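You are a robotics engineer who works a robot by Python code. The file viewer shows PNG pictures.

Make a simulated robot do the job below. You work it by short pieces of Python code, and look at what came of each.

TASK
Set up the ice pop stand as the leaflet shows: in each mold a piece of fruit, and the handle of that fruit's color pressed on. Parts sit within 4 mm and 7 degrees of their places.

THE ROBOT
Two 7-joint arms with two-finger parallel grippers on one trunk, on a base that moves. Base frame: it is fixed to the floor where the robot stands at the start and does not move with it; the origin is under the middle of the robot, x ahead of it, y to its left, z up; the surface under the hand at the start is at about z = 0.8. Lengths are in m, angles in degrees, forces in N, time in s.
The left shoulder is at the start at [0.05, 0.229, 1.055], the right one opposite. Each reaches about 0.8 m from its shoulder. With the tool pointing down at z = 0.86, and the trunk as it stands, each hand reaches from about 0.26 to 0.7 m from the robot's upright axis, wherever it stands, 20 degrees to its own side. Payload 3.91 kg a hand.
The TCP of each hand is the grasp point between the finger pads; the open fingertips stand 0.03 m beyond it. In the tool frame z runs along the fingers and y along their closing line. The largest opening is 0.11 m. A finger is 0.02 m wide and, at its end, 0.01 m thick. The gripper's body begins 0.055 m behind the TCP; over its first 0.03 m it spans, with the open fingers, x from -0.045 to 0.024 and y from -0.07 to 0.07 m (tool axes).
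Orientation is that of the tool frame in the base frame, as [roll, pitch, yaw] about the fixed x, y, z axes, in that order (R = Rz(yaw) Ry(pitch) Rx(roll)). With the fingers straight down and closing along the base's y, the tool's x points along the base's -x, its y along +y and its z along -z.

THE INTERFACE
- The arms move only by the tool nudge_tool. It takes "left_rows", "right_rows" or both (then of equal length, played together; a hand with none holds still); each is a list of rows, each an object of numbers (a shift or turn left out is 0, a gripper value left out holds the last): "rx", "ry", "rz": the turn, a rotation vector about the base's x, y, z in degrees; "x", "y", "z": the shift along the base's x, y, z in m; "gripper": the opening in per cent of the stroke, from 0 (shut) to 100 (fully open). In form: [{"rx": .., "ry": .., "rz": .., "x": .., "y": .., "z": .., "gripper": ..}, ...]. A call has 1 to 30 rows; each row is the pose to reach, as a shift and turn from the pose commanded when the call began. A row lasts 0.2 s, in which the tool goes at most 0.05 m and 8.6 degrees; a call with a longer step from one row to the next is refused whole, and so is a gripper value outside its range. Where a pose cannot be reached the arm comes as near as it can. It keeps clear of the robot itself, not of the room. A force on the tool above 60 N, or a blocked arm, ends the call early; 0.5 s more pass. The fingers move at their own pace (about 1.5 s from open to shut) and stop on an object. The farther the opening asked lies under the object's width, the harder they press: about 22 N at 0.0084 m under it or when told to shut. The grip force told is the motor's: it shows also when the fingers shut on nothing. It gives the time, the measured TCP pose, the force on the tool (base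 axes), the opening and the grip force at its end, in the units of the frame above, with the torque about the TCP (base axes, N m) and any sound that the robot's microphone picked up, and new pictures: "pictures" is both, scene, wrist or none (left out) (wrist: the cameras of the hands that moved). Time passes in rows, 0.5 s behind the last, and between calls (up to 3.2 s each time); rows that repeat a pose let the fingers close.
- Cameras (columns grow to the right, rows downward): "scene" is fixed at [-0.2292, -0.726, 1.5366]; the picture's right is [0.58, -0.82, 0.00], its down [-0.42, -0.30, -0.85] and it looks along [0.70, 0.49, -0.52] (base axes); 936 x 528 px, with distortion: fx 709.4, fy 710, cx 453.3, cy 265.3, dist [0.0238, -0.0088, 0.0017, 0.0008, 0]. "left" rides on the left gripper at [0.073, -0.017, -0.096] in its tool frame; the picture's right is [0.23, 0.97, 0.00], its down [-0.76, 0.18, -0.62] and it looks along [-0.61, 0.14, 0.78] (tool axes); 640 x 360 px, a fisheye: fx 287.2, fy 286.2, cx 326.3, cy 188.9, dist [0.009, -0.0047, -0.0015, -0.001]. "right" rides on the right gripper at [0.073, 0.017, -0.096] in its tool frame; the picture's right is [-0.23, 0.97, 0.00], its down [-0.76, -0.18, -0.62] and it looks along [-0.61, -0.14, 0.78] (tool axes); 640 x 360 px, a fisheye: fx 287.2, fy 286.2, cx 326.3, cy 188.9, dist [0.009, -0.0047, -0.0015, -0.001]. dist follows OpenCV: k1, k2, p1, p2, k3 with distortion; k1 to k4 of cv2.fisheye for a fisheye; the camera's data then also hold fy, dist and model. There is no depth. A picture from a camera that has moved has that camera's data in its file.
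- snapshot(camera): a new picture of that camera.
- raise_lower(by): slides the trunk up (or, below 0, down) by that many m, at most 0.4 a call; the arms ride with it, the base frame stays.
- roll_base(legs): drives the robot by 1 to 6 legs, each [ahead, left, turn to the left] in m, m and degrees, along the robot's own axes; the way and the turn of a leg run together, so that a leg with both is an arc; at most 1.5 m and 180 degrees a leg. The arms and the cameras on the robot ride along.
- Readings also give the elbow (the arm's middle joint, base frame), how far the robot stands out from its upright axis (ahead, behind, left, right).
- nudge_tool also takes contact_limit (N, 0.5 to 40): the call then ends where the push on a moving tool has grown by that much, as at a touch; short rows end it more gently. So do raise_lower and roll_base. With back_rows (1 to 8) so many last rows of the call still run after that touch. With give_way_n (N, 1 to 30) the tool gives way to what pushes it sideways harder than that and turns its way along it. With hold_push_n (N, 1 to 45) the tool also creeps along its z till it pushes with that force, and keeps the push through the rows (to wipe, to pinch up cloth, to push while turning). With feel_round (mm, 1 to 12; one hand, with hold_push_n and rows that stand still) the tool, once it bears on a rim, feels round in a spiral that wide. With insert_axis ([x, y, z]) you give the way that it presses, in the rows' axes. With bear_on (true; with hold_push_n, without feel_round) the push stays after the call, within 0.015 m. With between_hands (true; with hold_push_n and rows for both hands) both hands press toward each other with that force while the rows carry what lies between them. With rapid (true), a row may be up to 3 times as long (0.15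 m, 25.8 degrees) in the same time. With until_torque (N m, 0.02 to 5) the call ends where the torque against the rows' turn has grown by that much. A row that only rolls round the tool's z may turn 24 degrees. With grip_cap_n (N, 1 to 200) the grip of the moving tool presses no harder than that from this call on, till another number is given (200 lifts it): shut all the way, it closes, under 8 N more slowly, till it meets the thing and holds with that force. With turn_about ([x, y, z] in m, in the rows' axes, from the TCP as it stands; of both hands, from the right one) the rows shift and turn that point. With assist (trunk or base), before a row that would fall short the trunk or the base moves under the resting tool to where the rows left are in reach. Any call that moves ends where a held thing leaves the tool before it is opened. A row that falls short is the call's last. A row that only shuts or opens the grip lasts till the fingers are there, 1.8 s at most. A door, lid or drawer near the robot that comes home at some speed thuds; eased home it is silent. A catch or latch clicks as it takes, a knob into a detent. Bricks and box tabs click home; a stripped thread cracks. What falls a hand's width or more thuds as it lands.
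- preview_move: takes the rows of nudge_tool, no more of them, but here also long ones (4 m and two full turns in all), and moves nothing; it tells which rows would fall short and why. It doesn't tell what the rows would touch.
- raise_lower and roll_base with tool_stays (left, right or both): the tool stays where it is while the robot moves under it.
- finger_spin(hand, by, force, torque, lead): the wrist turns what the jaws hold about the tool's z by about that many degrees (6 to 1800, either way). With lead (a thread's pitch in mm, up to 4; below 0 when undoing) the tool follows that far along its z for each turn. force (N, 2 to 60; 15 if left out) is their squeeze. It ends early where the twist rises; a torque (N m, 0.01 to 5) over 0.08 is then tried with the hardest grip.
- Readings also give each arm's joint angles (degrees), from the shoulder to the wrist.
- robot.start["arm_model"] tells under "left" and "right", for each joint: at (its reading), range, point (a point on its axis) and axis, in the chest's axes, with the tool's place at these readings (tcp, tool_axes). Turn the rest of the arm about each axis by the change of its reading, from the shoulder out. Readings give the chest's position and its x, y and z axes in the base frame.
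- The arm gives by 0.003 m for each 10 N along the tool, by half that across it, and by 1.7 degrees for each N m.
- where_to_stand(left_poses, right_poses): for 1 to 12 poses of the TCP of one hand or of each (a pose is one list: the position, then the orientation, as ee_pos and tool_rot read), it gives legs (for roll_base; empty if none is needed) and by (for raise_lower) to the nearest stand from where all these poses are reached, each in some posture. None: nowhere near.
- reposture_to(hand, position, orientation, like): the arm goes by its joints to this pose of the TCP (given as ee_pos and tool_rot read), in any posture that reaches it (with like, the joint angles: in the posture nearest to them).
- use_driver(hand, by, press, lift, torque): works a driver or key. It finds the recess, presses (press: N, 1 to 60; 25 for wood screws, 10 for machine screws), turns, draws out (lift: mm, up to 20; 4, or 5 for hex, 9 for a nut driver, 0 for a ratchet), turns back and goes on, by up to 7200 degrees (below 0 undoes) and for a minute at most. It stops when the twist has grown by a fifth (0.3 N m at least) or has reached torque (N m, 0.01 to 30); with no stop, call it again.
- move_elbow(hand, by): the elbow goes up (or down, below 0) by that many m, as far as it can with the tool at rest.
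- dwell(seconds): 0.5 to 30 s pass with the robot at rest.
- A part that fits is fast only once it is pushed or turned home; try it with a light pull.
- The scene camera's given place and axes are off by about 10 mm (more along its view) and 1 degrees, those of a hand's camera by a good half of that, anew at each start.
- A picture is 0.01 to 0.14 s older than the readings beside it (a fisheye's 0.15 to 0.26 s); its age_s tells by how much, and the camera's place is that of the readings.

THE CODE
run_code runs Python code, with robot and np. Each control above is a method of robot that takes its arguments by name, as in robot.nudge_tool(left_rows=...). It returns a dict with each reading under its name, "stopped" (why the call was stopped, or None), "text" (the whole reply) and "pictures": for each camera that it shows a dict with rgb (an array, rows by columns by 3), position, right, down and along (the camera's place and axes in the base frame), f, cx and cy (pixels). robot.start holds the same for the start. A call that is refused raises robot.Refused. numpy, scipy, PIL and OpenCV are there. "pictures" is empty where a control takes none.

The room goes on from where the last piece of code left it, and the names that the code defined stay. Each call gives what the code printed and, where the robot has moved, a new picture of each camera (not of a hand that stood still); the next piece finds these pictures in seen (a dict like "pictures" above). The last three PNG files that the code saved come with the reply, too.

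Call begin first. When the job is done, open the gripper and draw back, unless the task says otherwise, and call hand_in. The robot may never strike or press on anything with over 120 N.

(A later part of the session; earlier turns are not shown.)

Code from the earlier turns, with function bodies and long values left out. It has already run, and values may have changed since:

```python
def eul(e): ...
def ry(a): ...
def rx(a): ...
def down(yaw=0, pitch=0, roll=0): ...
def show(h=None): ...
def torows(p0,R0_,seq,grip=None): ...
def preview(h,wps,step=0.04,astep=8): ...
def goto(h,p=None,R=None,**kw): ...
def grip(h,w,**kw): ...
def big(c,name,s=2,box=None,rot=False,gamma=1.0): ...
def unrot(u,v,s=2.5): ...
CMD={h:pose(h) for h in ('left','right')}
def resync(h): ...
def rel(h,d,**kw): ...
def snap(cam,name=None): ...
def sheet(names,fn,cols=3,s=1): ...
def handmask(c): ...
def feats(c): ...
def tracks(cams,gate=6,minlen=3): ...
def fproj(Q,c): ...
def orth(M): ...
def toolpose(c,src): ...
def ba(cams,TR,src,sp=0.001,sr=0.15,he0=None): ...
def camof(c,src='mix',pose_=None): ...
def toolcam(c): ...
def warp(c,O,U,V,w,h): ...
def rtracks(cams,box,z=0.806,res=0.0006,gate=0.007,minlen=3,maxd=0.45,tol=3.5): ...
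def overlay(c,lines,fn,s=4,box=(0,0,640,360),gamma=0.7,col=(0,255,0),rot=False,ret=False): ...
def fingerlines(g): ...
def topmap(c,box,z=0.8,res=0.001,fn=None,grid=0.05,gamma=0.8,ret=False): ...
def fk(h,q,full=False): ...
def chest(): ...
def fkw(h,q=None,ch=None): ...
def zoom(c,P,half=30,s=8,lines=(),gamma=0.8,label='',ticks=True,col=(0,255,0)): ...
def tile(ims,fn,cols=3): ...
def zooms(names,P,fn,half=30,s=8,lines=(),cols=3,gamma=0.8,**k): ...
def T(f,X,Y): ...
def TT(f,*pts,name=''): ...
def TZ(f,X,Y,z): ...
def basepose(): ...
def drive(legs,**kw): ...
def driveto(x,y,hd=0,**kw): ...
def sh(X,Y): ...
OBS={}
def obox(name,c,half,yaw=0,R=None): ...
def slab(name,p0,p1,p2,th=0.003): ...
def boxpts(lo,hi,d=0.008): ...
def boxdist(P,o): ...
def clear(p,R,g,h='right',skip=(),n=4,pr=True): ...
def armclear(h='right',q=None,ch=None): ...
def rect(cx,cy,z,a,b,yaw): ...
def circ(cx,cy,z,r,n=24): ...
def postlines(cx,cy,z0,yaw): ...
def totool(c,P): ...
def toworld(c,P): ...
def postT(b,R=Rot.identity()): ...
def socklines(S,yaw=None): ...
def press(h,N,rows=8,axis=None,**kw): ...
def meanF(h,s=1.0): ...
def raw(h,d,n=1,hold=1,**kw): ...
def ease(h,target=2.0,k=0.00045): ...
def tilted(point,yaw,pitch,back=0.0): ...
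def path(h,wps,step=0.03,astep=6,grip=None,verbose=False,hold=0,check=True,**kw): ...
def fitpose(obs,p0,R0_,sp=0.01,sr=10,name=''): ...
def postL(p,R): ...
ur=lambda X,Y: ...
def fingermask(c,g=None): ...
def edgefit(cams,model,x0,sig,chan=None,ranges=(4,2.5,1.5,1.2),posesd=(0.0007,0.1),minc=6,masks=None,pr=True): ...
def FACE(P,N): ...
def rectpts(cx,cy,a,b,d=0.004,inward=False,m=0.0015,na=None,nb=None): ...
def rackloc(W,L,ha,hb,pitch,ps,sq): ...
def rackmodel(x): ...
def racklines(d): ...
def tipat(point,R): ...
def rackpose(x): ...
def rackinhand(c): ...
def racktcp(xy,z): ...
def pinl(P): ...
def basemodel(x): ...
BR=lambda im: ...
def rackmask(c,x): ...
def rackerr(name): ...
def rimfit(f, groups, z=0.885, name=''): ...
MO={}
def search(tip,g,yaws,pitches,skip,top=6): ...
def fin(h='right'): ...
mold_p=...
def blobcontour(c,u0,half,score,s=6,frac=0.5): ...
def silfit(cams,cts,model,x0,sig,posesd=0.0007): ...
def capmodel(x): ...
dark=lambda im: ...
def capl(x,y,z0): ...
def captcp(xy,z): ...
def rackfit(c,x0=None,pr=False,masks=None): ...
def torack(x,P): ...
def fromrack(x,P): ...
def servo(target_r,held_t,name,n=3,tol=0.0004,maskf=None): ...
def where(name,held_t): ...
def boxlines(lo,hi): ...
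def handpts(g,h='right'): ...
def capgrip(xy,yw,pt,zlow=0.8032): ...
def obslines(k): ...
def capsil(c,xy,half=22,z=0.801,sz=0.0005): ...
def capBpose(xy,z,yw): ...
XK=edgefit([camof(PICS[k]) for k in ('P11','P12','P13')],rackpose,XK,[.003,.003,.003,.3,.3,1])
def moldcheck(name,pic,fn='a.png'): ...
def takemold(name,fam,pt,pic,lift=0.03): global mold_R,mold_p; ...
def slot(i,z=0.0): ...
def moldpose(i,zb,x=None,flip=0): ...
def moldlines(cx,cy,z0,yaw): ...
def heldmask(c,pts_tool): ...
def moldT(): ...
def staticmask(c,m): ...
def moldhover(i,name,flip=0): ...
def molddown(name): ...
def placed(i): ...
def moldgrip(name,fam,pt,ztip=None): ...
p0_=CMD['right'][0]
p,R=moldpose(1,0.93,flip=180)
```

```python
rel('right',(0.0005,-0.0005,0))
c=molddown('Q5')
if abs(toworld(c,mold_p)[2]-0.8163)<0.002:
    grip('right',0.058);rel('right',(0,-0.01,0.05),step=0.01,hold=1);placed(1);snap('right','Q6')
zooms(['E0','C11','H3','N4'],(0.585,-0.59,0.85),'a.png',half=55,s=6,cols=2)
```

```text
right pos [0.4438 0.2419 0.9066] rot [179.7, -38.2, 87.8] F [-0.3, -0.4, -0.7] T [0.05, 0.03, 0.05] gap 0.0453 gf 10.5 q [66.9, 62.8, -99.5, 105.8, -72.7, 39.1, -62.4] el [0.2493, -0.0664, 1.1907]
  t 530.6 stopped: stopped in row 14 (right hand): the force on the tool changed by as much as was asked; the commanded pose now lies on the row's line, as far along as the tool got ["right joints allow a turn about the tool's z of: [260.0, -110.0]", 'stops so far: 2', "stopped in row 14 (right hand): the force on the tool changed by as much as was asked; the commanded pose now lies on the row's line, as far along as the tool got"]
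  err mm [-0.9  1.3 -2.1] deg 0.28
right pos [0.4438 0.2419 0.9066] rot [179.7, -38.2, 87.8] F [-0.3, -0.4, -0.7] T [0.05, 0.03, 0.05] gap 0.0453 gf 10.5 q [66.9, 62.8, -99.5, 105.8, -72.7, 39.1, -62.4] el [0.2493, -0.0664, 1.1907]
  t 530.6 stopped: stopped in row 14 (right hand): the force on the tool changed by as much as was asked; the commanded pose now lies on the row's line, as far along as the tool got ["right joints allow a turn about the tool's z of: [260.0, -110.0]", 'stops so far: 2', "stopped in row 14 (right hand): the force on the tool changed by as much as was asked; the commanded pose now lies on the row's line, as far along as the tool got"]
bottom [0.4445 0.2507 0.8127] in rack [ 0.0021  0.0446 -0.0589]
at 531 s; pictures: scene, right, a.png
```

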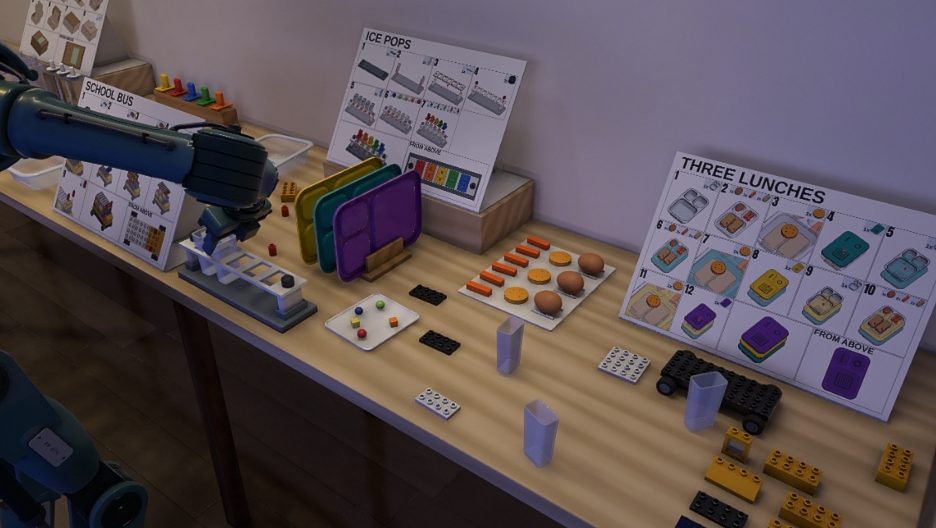

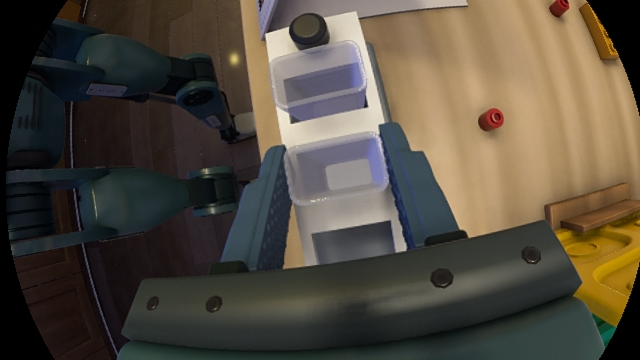

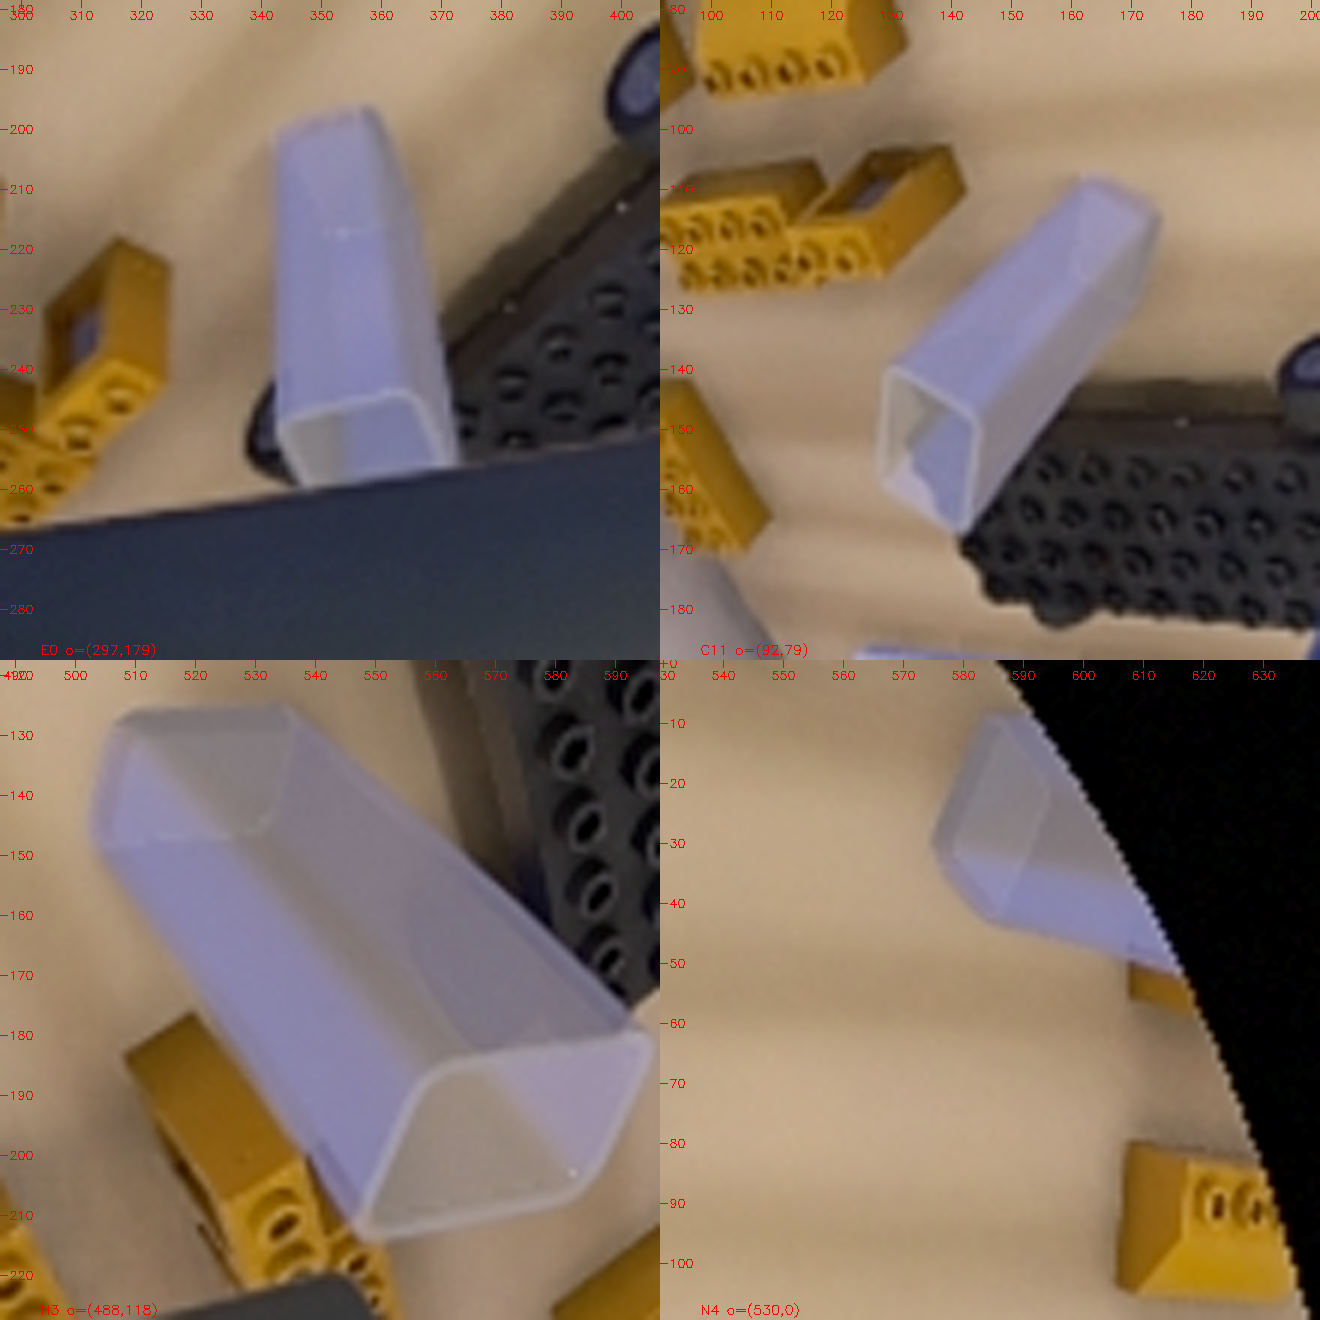

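```python
import inspect
grip('right',0.058); rel('right',(0,-0.01,0.05)); placed(1)
```

```text
right pos [0.4438 0.2419 0.9066] rot [179.7, -38.2, 87.8] F [0.0, -0.8, 0.6] T [0.01, -0.01, -0.01] gap 0.0584 gf 0.1 q [66.9, 62.8, -99.5, 105.8, -72.7, 39.1, -62.4] el [0.2493, -0.0664, 1.1907]
  t 531.3 stopped: None ["right joints allow a turn about the tool's z of: [260.0, -110.0]", 'stops so far: 2']
at 532 s; pictures: scene, right
```

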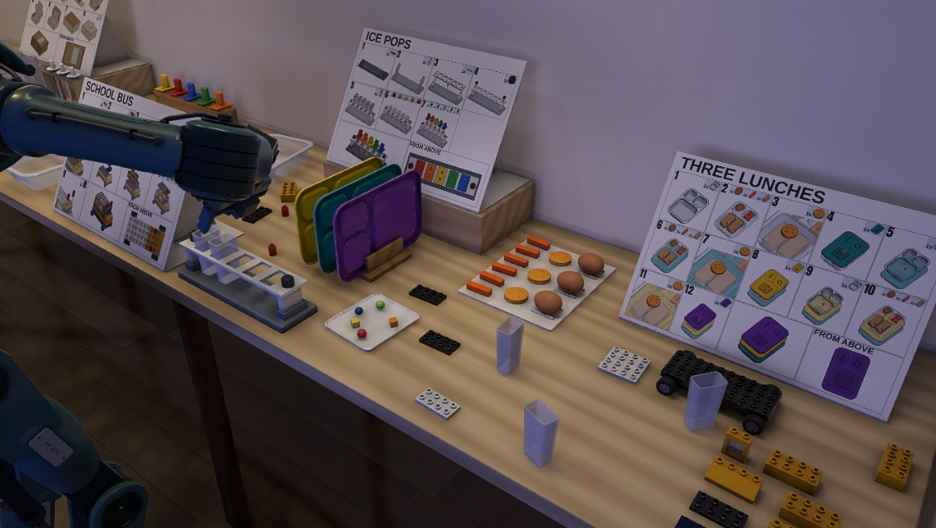

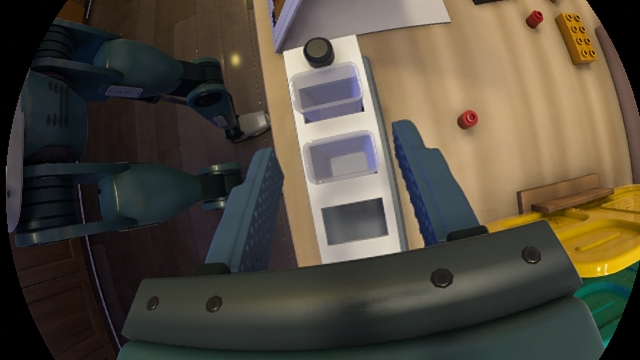

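```python
c=camof(snap('right','m5done'))
x=rackfit(c,masks=[staticmask(c,np.zeros((360,640),bool))] if False else [],pr=True) if False else XK
L=[]
for i in (1,2):
    xy=fromrack(XK,slot(i))[:2]; L+=moldlines(*xy,0.816,XK[5])
zooms(['m5done'],fromrack(XK,slot(1.5,0.02)),'a.png',half=(85,85),s=6,cols=1,lines=L)
print(MO, list(OBS))
```

```text
{'M4': array([ 0.54, -0.3 ,  0.  ]), 'M3': array([ 0.5511,  0.3275, 10.5925]), 'M1': array([ 0.4022, -0.4305, 68.    ]), 'M5': array([ 0.9809,  1.2456, 79.    ])} ['bus', 'busback', 'box', 'popleaf', 'lunchleaf', 'wall', 'table', 'M1', 'M2', 'postR', 'postL', 'box2', 'leaf2', 'vend', 'rack', 'lidY', 'lidP', 'lids', 'lidrack', 'lidrack2', 'M4', 'eggs', 'ybrick', 'rbrick', 'm2', 'hblock', 'horange', 'hgreen', 'hblue', 'hred', 'hyellow', 'm1']
at 532 s; pictures: a.png
```

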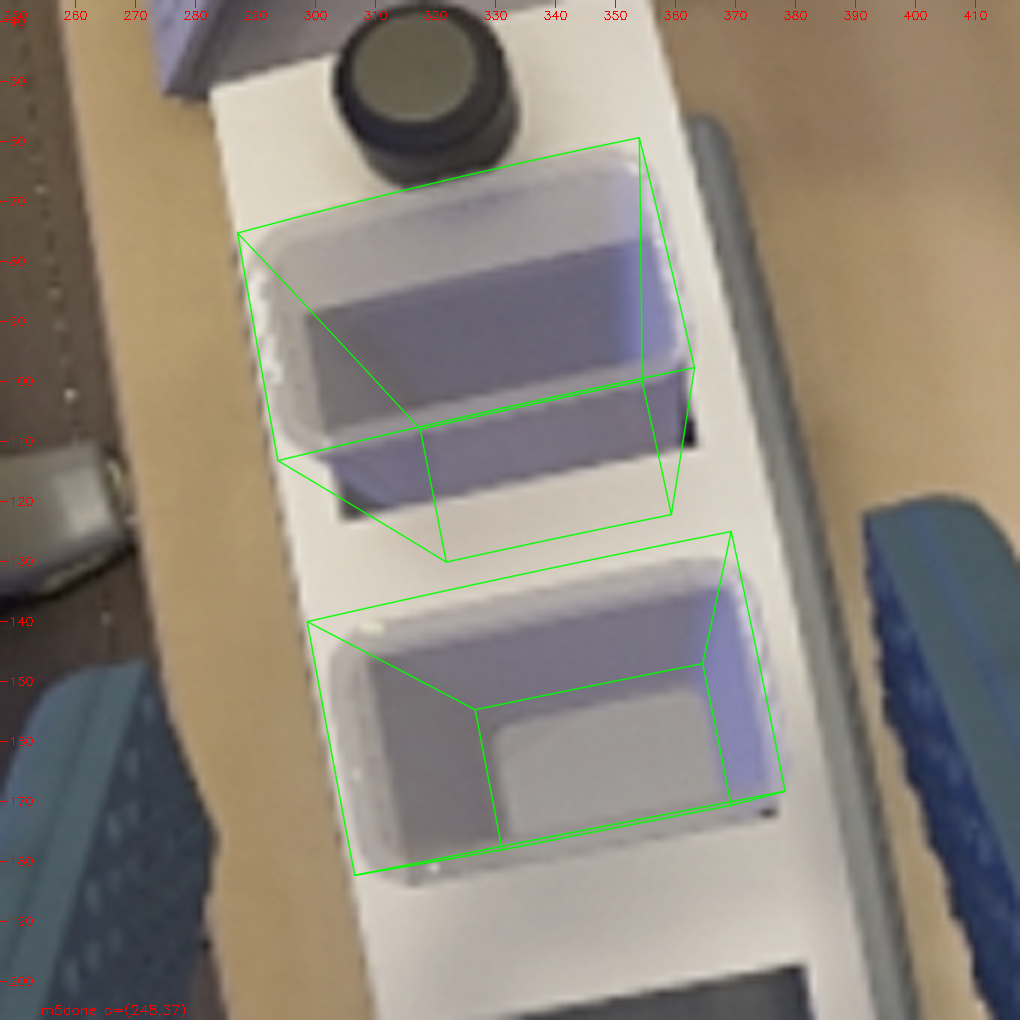

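```python
rel('right',(0,-0.01,0.10))
p,R=moldgrip('M4',-90,-38);print(p);clear(p,R,0.06,skip=('M4','table'))
driveto(0.047,-0.10,0.9);driveto(0.12,-0.10,0.9)
print(basepose());show('right')
goto('right',p+[0,0,0.12],R,grip=0.06/0.11*100);goto('right',p+[0,0,0.05],R,hold=3);armclear()
snap('right','M4h');moldcheck('M4','M4h')
```

```text
[ 0.5395 -0.3092  0.8956]
clear mm [(89, 'housing', 'M1'), (100, 'finger', 'eggs'), (105, 'finger', 'M1'), (120, 'wrist', 'M1')]
base [ 0.0457 -0.093   0.9   ] out [0.449, 0.295, 0.69, 0.583] chest [0.0467, -0.0961, 1.2573] stopped None ['stops so far: 2']
base [ 0.1216 -0.1031  0.9   ] out [0.449, 0.295, 0.69, 0.583] chest [0.119, -0.103, 1.2561] stopped None ['stops so far: 2']
[ 0.1216 -0.1031  0.9   ]
right pos [ 0.518  -0.3072  1.0584] rot [179.8, -38.2, 87.7] F [-0.7, 0.4, -0.3] T [0.0, 0.02, 0.0] gap 0.0584 gf 0.1 q [80.6, 73.1, -88.7, 116.5, -66.2, 58.1, -53.1] el [0.2872, -0.6209, 1.2401]
  t 539.9 stopped: None ['stops so far: 2']
arm clear right [(183, 'fore', 'M4'), (184, 'fore', 'M1'), (196, 'fore', 'M2')]
at 542 s; pictures: scene, right, left, a.png
```

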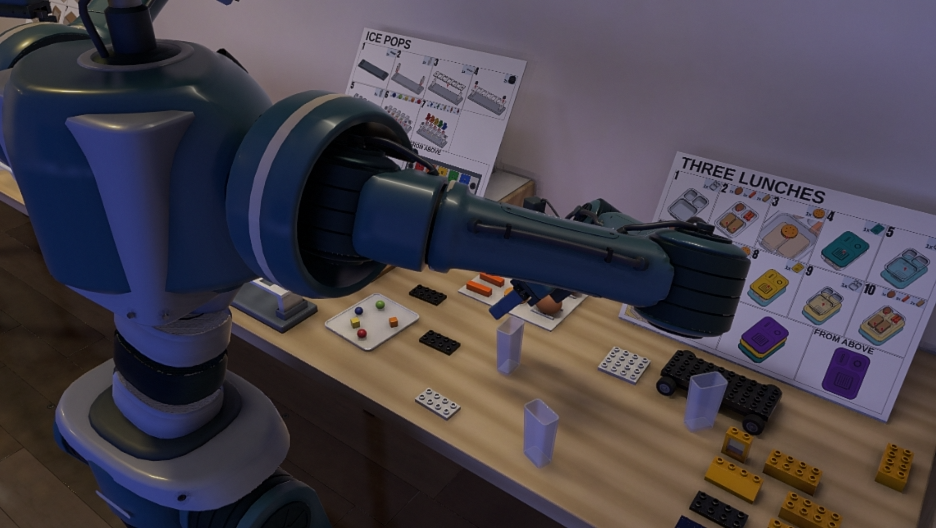

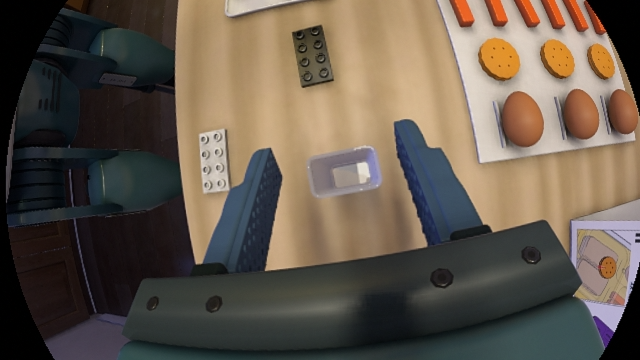

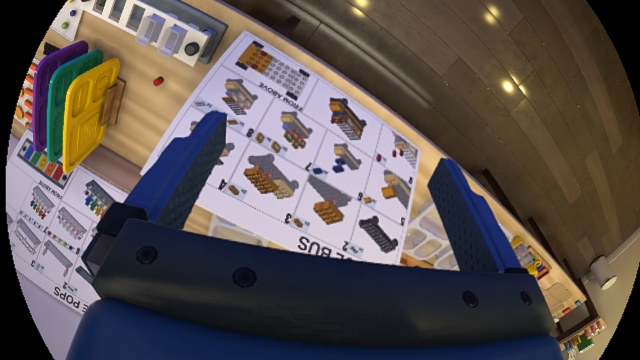

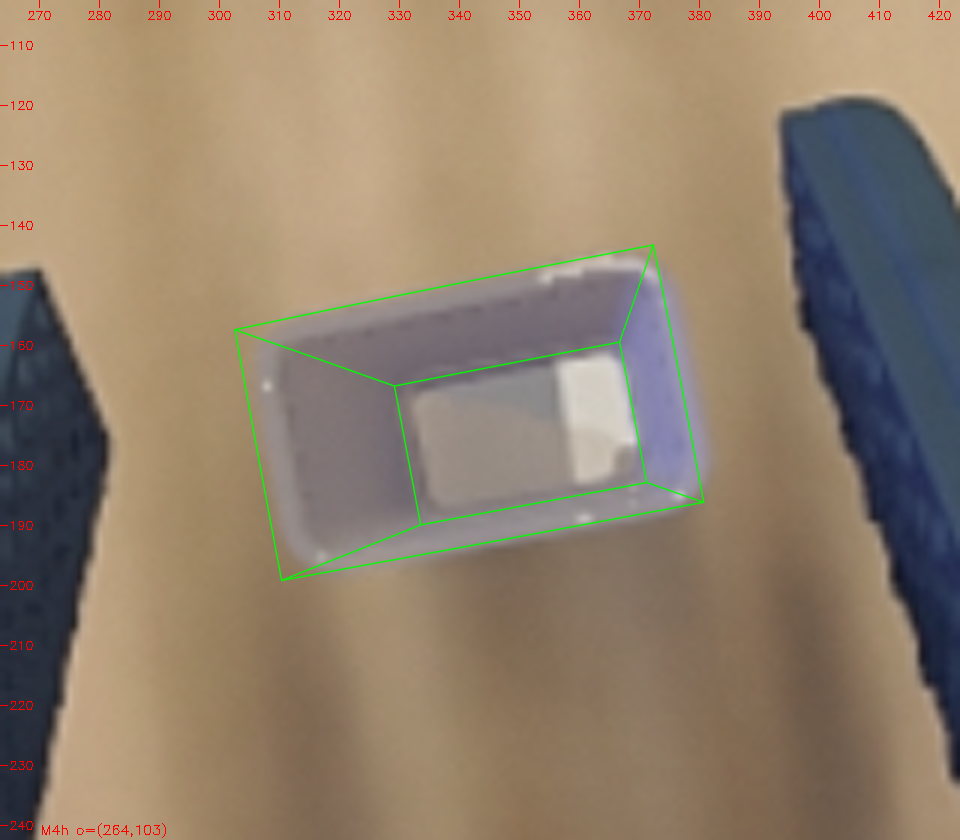

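```python
MO['M4']=rimfit('a',[[(252,331),(665,248),(715,500),(296,580)]],z=0.886);print(MO['M4'])
takemold('M4',-90,-38,'M4h')
```

```text
[ 0.5415 -0.3004  0.886 ] 0.1 [44.8 26.9 45.2 27.2]
[ 0.5415 -0.3004  0.1476]
right pos [ 0.5393 -0.3102  0.8955] rot [179.9, -38.2, 90.2] F [-0.1, 1.0, 0.5] T [0.0, 0.04, -0.01] gap 0.0456 gf 10.8 q [64.1, 61.3, -95.5, 97.4, -66.1, 44.6, -73.8] el [0.326, -0.5931, 1.1827]
  t 545.9 stopped: None ["right joints allow a turn about the tool's z of: [270.0, -100.0]", 'stops so far: 2']
mold bottom in tool [-0.0503  0.0023  0.0791]
right pos [ 0.5381 -0.3109  0.9254] rot [179.9, -38.2, 90.2] F [-0.1, -0.5, -0.6] T [-0.01, -0.03, 0.02] gap 0.0453 gf 10.7 q [67.0, 63.6, -94.4, 100.9, -66.8, 47.3, -70.3] el [0.3216, -0.5964, 1.1937]
  t 547.6 stopped: None ["right joints allow a turn about the tool's z of: [270.0, -100.0]", 'stops so far: 2']
at 548 s; pictures: scene, right, a.png
```

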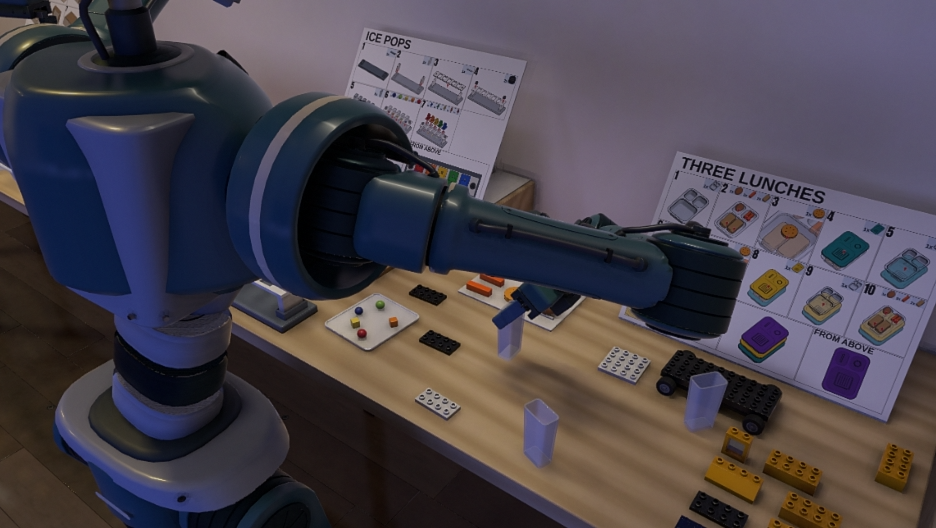

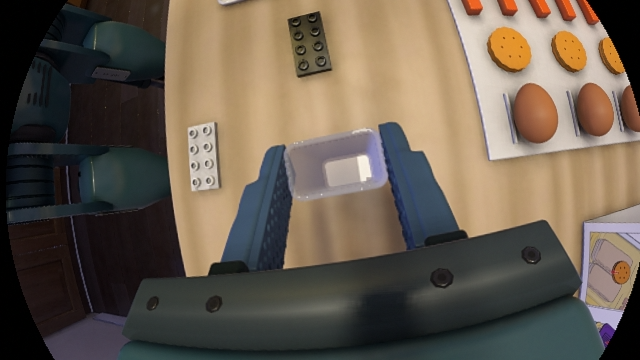

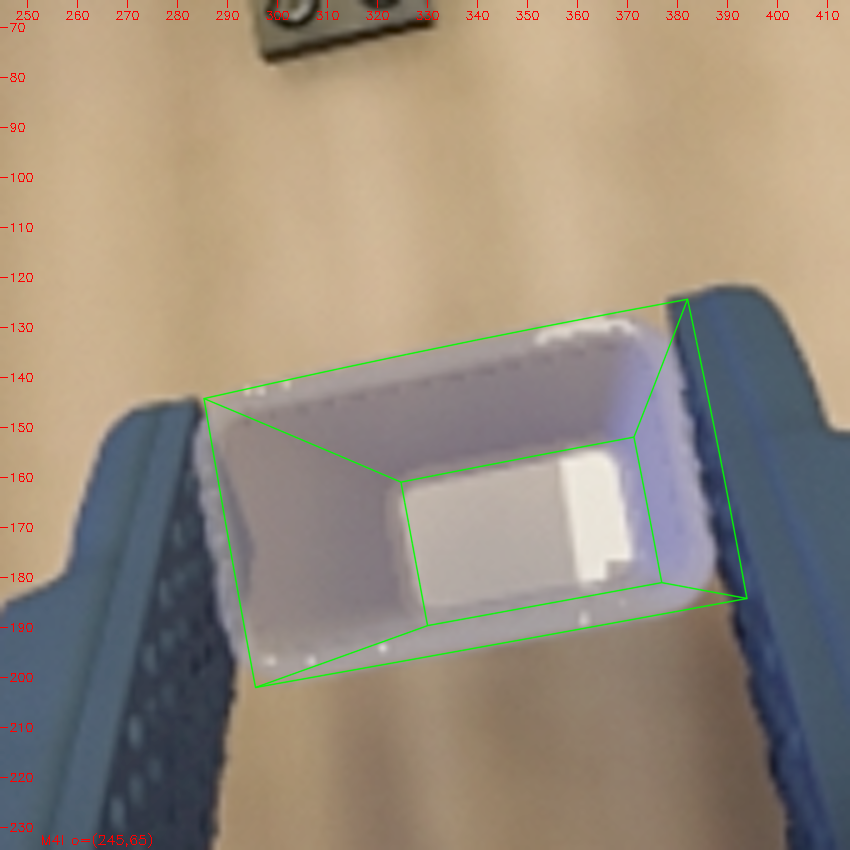

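```python
mold_p[1]=0.0006
goto('right',[0.515,-0.31,1.09],step=0.02)
driveto(0.045,-0.10,0.9);driveto(0.045,0.385,0.9)
p,R=moldpose(0,0.93);print(p);clear(p,R,0.045,skip=('table',))
goto('right',p,R,step=0.02)
moldhover(0,'M4s')
```

```text
base [ 0.0444 -0.1013  0.8   ] out [0.447, 0.295, 0.69, 0.584] chest [0.0437, -0.0994, 1.2555] stopped None ['stops so far: 2']
base [0.0437 0.3847 0.8   ] out [0.447, 0.295, 0.691, 0.584] chest [0.0454, 0.3857, 1.2552] stopped None ['stops so far: 2']
[0.4396 0.1968 1.0232]
clear mm [(86, 'finger', 'lidY'), (89, 'finger', 'lids'), (96, 'housing', 'lids'), (97, 'housing', 'lidY')]
n [59] med px 0.108 x [ 0.4412  0.2052  0.8727 -0.0284 -0.1602 -2.128 ]
need [-0.3 -1.2 -8.1]
n [65] med px 0.102 x [ 0.44    0.2047  0.8728 -0.025  -0.1598 -2.2496]
need [ 0.9 -0.5 -0.1]
arm clear right [(134, 'fore', 'lidP'), (134, 'fore', 'lids'), (152, 'fore', 'lidY')]
at 559 s; pictures: scene, right, left, a.png
```

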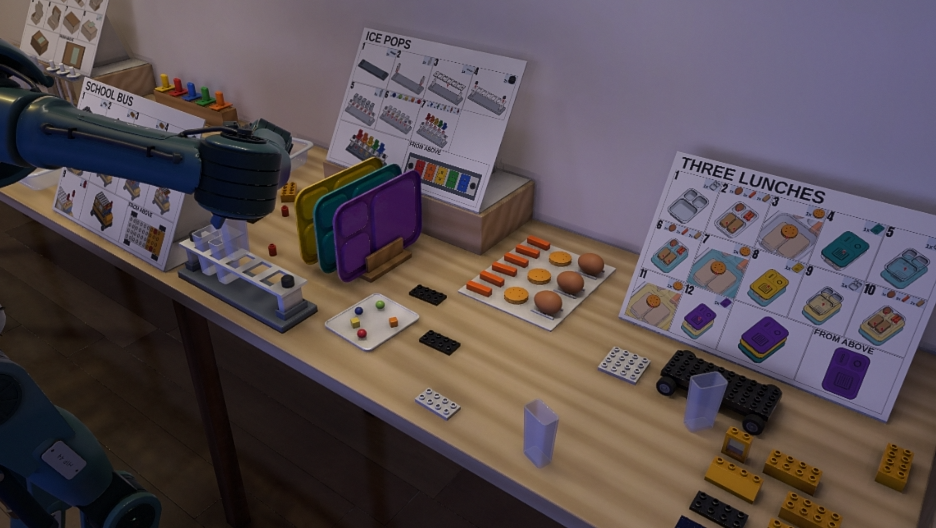

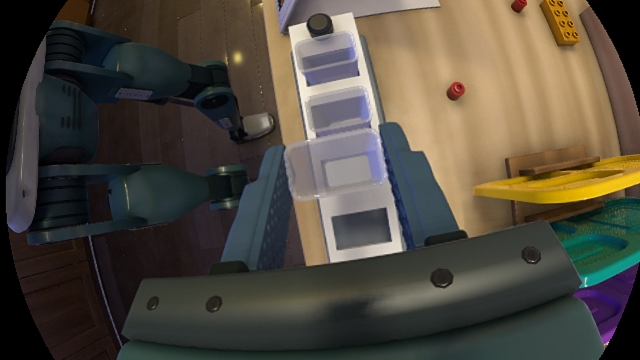

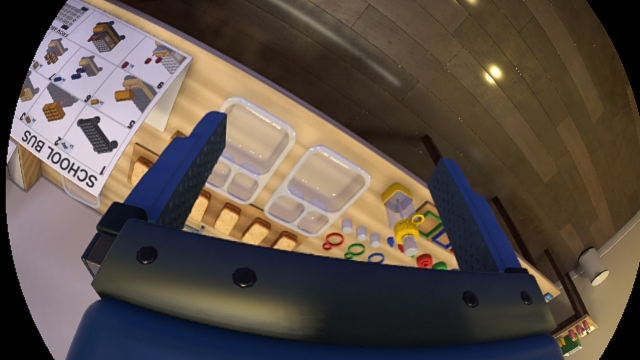

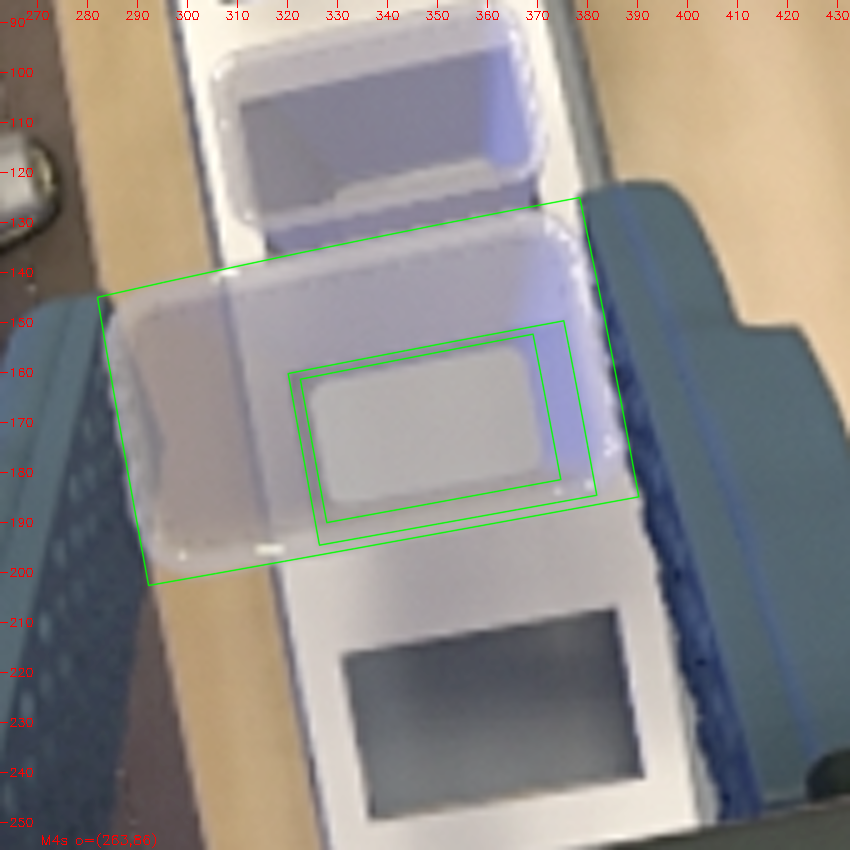

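```python
rel('right',(0.0005,-0.0003,0),hold=1)
c=molddown('M4d')
b=toworld(c,mold_p)
if b[2]<0.8195:
    grip('right',0.058); rel('right',(0,-0.01,0.05)); placed(0)
```

```text
right pos [0.4402 0.194  0.9089] rot [179.8, -38.2, 88.2] F [-0.9, -0.1, -0.6] T [0.0, -0.01, -0.04] gap 0.0453 gf 10.5 q [63.2, 63.8, -94.2, 105.7, -73.2, 41.9, -63.5] el [0.2368, -0.1092, 1.186]
  t 565.3 stopped: stopped in row 10 (right hand): the force on the tool changed by as much as was asked; the commanded pose now lies on the row's line, as far along as the tool got ["right joints allow a turn about the tool's z of: [260.0, -110.0]", 'stops so far: 2', "stopped in row 10 (right hand): the force on the tool changed by as much as was asked; the commanded pose now lies on the row's line, as far along as the tool got"]
  err mm [-0.4  1.2 -5.7] deg 0.1
right pos [0.4402 0.194  0.9089] rot [179.8, -38.2, 88.2] F [-0.9, -0.1, -0.6] T [0.0, -0.01, -0.04] gap 0.0453 gf 10.5 q [63.2, 63.8, -94.2, 105.7, -73.2, 41.9, -63.5] el [0.2368, -0.1092, 1.186]
  t 565.3 stopped: stopped in row 10 (right hand): the force on the tool changed by as much as was asked; the commanded pose now lies on the row's line, as far along as the tool got ["right joints allow a turn about the tool's z of: [260.0, -110.0]", 'stops so far: 2', "stopped in row 10 (right hand): the force on the tool changed by as much as was asked; the commanded pose now lies on the row's line, as far along as the tool got"]
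bottom [0.4412 0.2047 0.8156] in rack [ 0.0004 -0.0015 -0.056 ]
right pos [0.4402 0.194  0.9088] rot [179.8, -38.2, 88.2] F [0.4, 1.0, -0.2] T [0.04, 0.01, -0.04] gap 0.0584 gf 0.0 q [63.2, 63.8, -94.2, 105.7, -73.2, 41.9, -63.5] el [0.2368, -0.1092, 1.186]
  t 566.0 stopped: None ["right joints allow a turn about the tool's z of: [260.0, -110.0]", 'stops so far: 2']
at 567 s; pictures: scene, right
```

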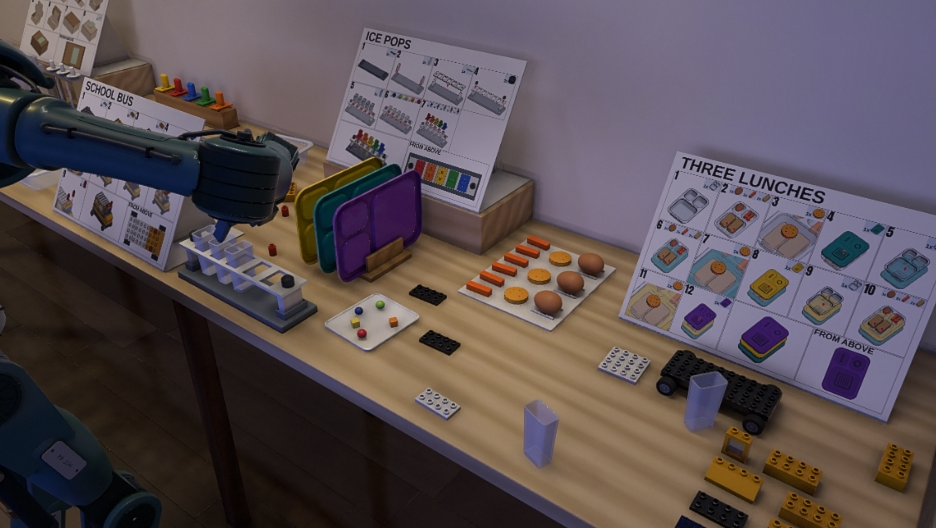

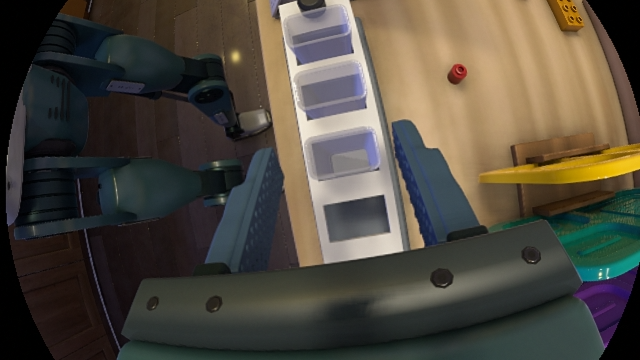

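```python
rel('right',(0,-0.01,0.13))
p,R=moldgrip('M1',90,-38);print(p,eul(R));clear(p,R,0.06,skip=('M1','table'))
driveto(-0.07,0.385,0.9);driveto(-0.07,-0.15,0.9)
show('right')
p0,R0_=CMD['right']
path('right',[((p0+p)/2*[1,1,0]+[0,0,1.08],down(-150,-38)),(p+[0,0,0.13],R)],grip=0.06/0.11*100,verbose=True)
goto('right',p+[0,0,0.05],R,hold=3);armclear()
snap('right','M1h');moldcheck('M1','M1h')
```

```text
Traceback (most recent call last):
  File "code102", line 2, in <module>
    p,R=moldgrip('M1',90,-38);print(p,eul(R));clear(p,R,0.06,skip=('M1','table'))
                                      ~~~^^^
  File "code3", line 6, in eul
    def eul(e): return Rot.from_euler('xyz',e,degrees=True)
                       ~~~~~~~~~~~~~~^^^^^^^^^^^^^^^^^^^^^^
ValueError: setting an array element with a sequence.
at 568 s; pictures: scene, right
```

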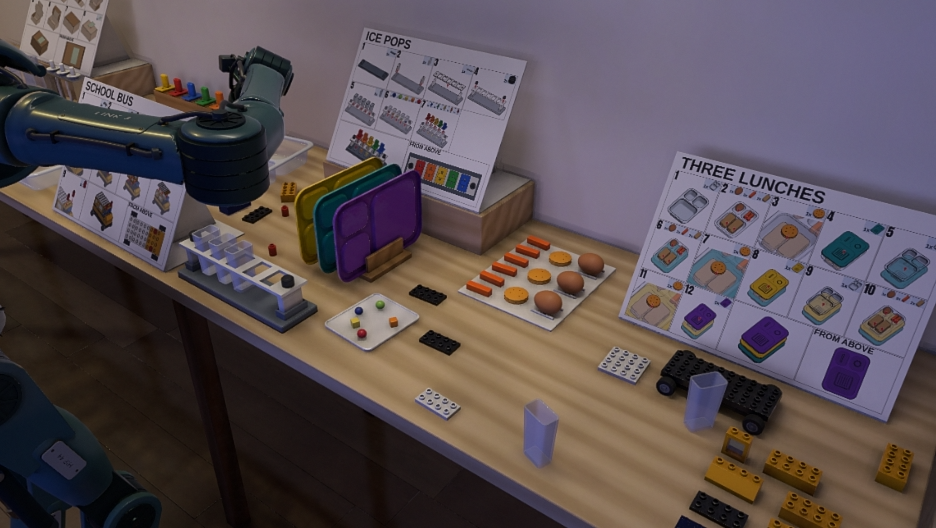

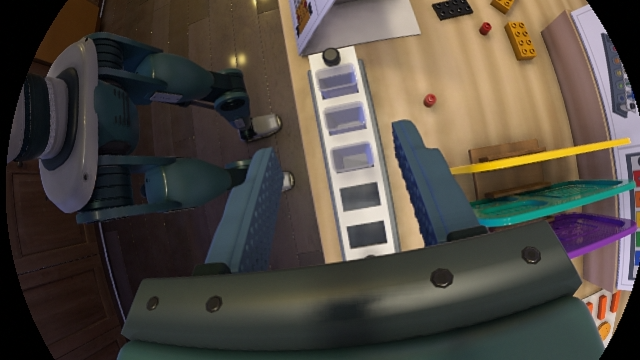

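```python
p,R=moldgrip('M1',90,-38);print(p);clear(p,R,0.06,skip=('M1','table'))
driveto(-0.07,0.385,0.9);driveto(-0.07,-0.15,0.9)
show('right')
p0,R0_=CMD['right']
path('right',[((p0+p)/2*[1,1,0]+[0,0,1.08],down(-150,-38)),(p+[0,0,0.13],R)],grip=0.06/0.11*100,verbose=True)
goto('right',p+[0,0,0.05],R,hold=3);armclear()
snap('right','M1h');moldcheck('M1','M1h')
```

```text
[ 0.3939 -0.4266  0.8956]
clear mm [(181, 'finger', 'M2'), (231, 'housing', 'M2'), (237, 'camera', 'M2'), (265, 'finger', 'eggs')]
base [-0.0693  0.3877  0.9   ] out [0.448, 0.295, 0.69, 0.586] chest [-0.0676, 0.3857, 1.2546] stopped None ['stops so far: 2']
base [-0.0713 -0.1457  0.9   ] out [0.448, 0.295, 0.691, 0.586] chest [-0.0715, -0.147, 1.2545] stopped None ['stops so far: 2']
right pos [ 0.3254 -0.3567  1.0872] rot [179.7, -38.3, 88.3] F [-0.5, 0.7, -0.5] T [-0.02, -0.04, -0.02] gap 0.0584 gf 0.1 q [79.0, 74.1, -81.0, 117.1, -64.5, 63.6, -51.6] el [0.0878, -0.6689, 1.2382]
  t 575.1 stopped: None ['stops so far: 2']
right pos [ 0.3934 -0.4272  1.0234] rot [-179.6, -38.1, -22.4] F [-0.2, 0.2, -0.7] T [0.02, 0.01, -0.05] gap 0.0603 gf 0.0 q [70.1, 63.4, -85.5, 125.8, -143.3, 82.7, 90.2] el [0.1366, -0.6418, 1.2078]
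  t 579.4 stopped: None ["right joints allow a turn about the tool's z of: [90.0, -280.0]", 'stops so far: 2']
  err mm [0.5 0.6 2.2] deg 0.36
arm clear right [(178, 'fore', 'M1'), (240, 'fore', 'table'), (332, 'fore', 'M2')]
at 581 s; pictures: scene, right, left, a.png
```

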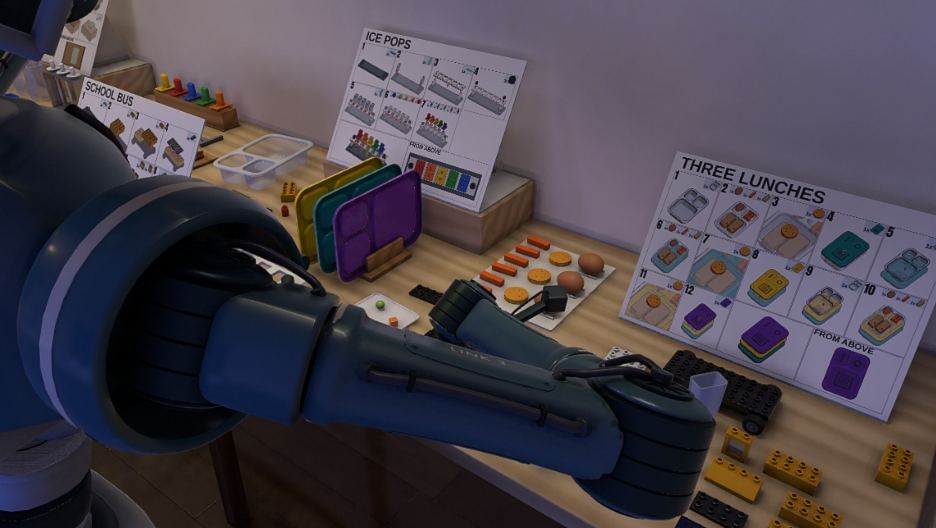

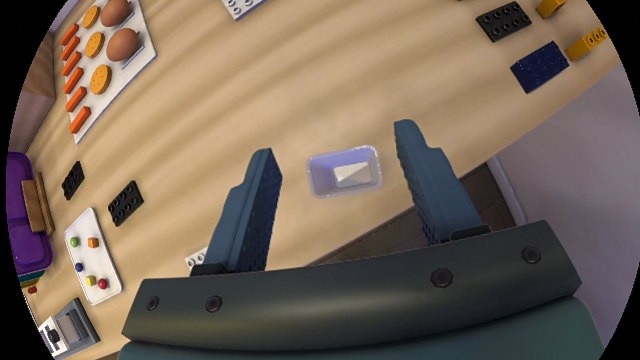

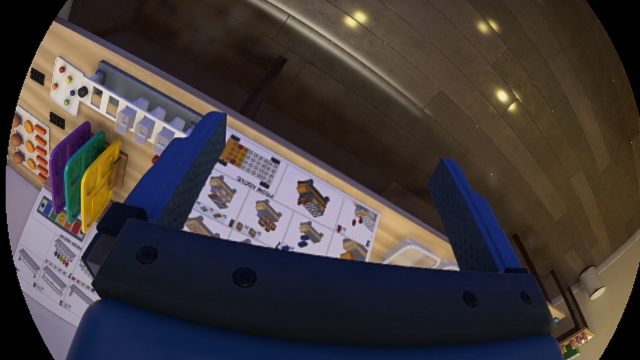

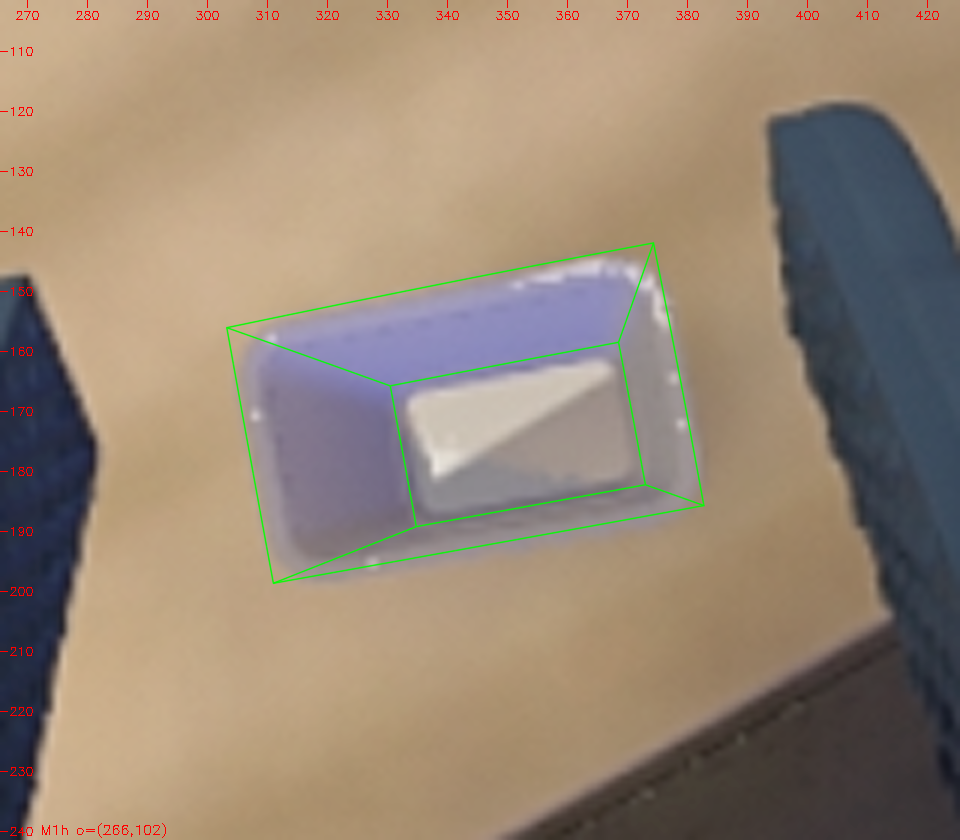

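```python
MO['M1']=rimfit('a',[[(235,335),(655,247),(708,514),(277,593)]],z=0.886);print(MO['M1'])
takemold('M1',90,-38,'M1h')
```

```text
[ 0.4012 -0.4305  0.886 ] 68.4 [44.8 28.  45.6 27.6]
[ 0.4012 -0.4305 68.4192]
right pos [ 0.3909 -0.4267  0.8959] rot [-179.9, -38.1, -21.5] F [-0.1, 0.2, 0.3] T [0.02, 0.03, -0.01] gap 0.0454 gf 10.3 q [56.9, 57.3, -92.7, 113.5, -160.4, 70.9, 98.3] el [0.1409, -0.6238, 1.1561]
  t 584.6 stopped: None ["right joints allow a turn about the tool's z of: [80.0, -300.0]", 'stops so far: 2']
mold bottom in tool [-0.0498  0.001   0.0817]
right pos [ 0.3935 -0.4266  0.9268] rot [-179.9, -38.1, -21.6] F [0.3, -0.7, -0.2] T [-0.02, 0.0, 0.01] gap 0.0454 gf 11.1 q [59.3, 59.3, -90.6, 117.3, -156.8, 73.8, 95.9] el [0.1354, -0.6291, 1.169]
  t 586.3 stopped: None ["right joints allow a turn about the tool's z of: [90.0, -300.0]", 'stops so far: 2']
at 586 s; pictures: scene, right, a.png
```

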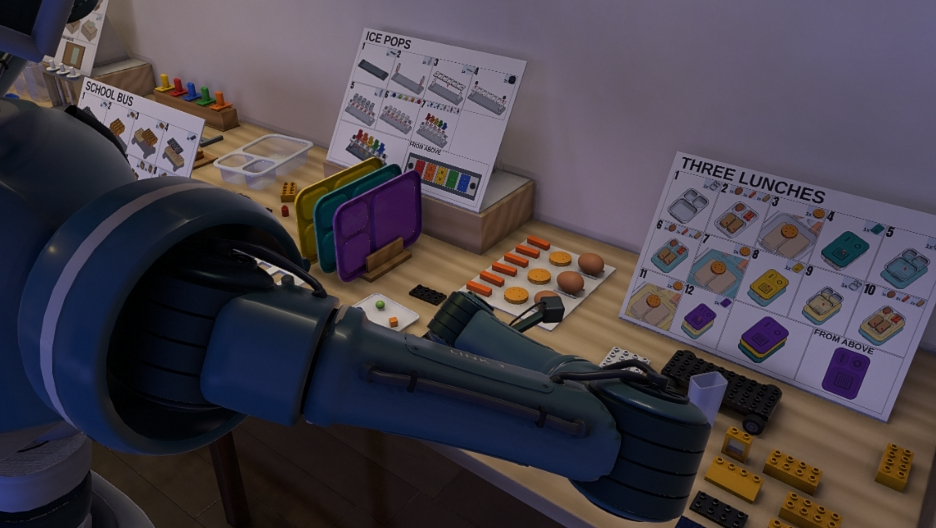

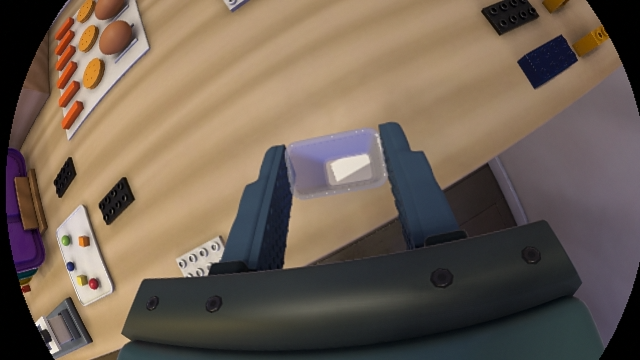

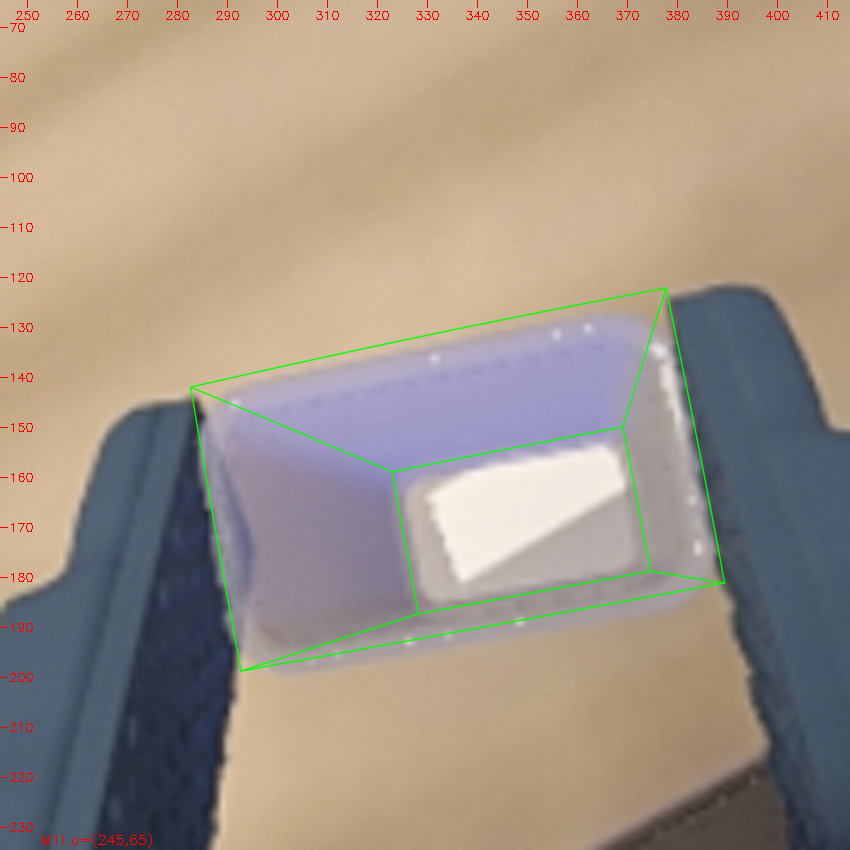

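```python
mold_p=np.array([-0.0506,0.001,0.0797])
rel('right',(0,0,0.10),step=0.02)
p,R=moldpose(-1,0.93,flip=180);print(p,R.as_euler('xyz',degrees=True))
path('right',[([0.37,-0.40,1.07],down(-150,-38)),([0.325,-0.36,1.08],R)],step=0.02,astep=5,verbose=True)
driveto(-0.07,0.34,0.9);driveto(0.045,0.34,0.9)
clear(p,R,0.045,skip=('table',))
goto('right',p,R,step=0.02)
moldhover(-1,'M1s',flip=180)
```

```text
[0.4379 0.1513 1.0239] [-179.8804  -38.0685   87.9502]
right pos [ 0.324  -0.3588  1.0794] rot [-179.9, -38.1, 87.8] F [0.2, -0.3, -0.1] T [-0.02, 0.0, 0.0] gap 0.0454 gf 10.9 q [72.4, 74.0, -75.7, 116.9, -66.5, 64.0, -51.6] el [0.0881, -0.663, 1.2317]
  t 592.8 stopped: None ["right joints allow a turn about the tool's z of: [230.0, -120.0]", 'stops so far: 2']
  err mm [ 1.  -1.2  0.6] deg 0.17
base [-0.0667  0.3408  0.9   ] out [0.447, 0.295, 0.691, 0.586] chest [-0.069, 0.3406, 1.2598] stopped None ['stops so far: 2']
base [0.0453 0.3402 1.2   ] out [0.447, 0.295, 0.69, 0.587] chest [0.0417, 0.3387, 1.2598] stopped None ['stops so far: 2']
clear mm [(83, 'finger', 'lidY'), (83, 'finger', 'lids'), (96, 'housing', 'lids'), (98, 'finger', 'm0')]
n [61] med px 0.162 x [ 0.4408  0.2046  0.871  -0.0281 -0.1603 -2.1434]
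need [-0.9 -1.6 -7.9]
n [56] med px 0.165 x [ 0.4409  0.2044  0.8721 -0.0285 -0.1605 -2.2069]
need [ 0.6 -0.5  0.4]
arm clear right [(136, 'fore', 'lidP'), (138, 'fore', 'lids'), (173, 'fore', 'lidY')]
at 603 s; pictures: scene, right, left, a.png
```

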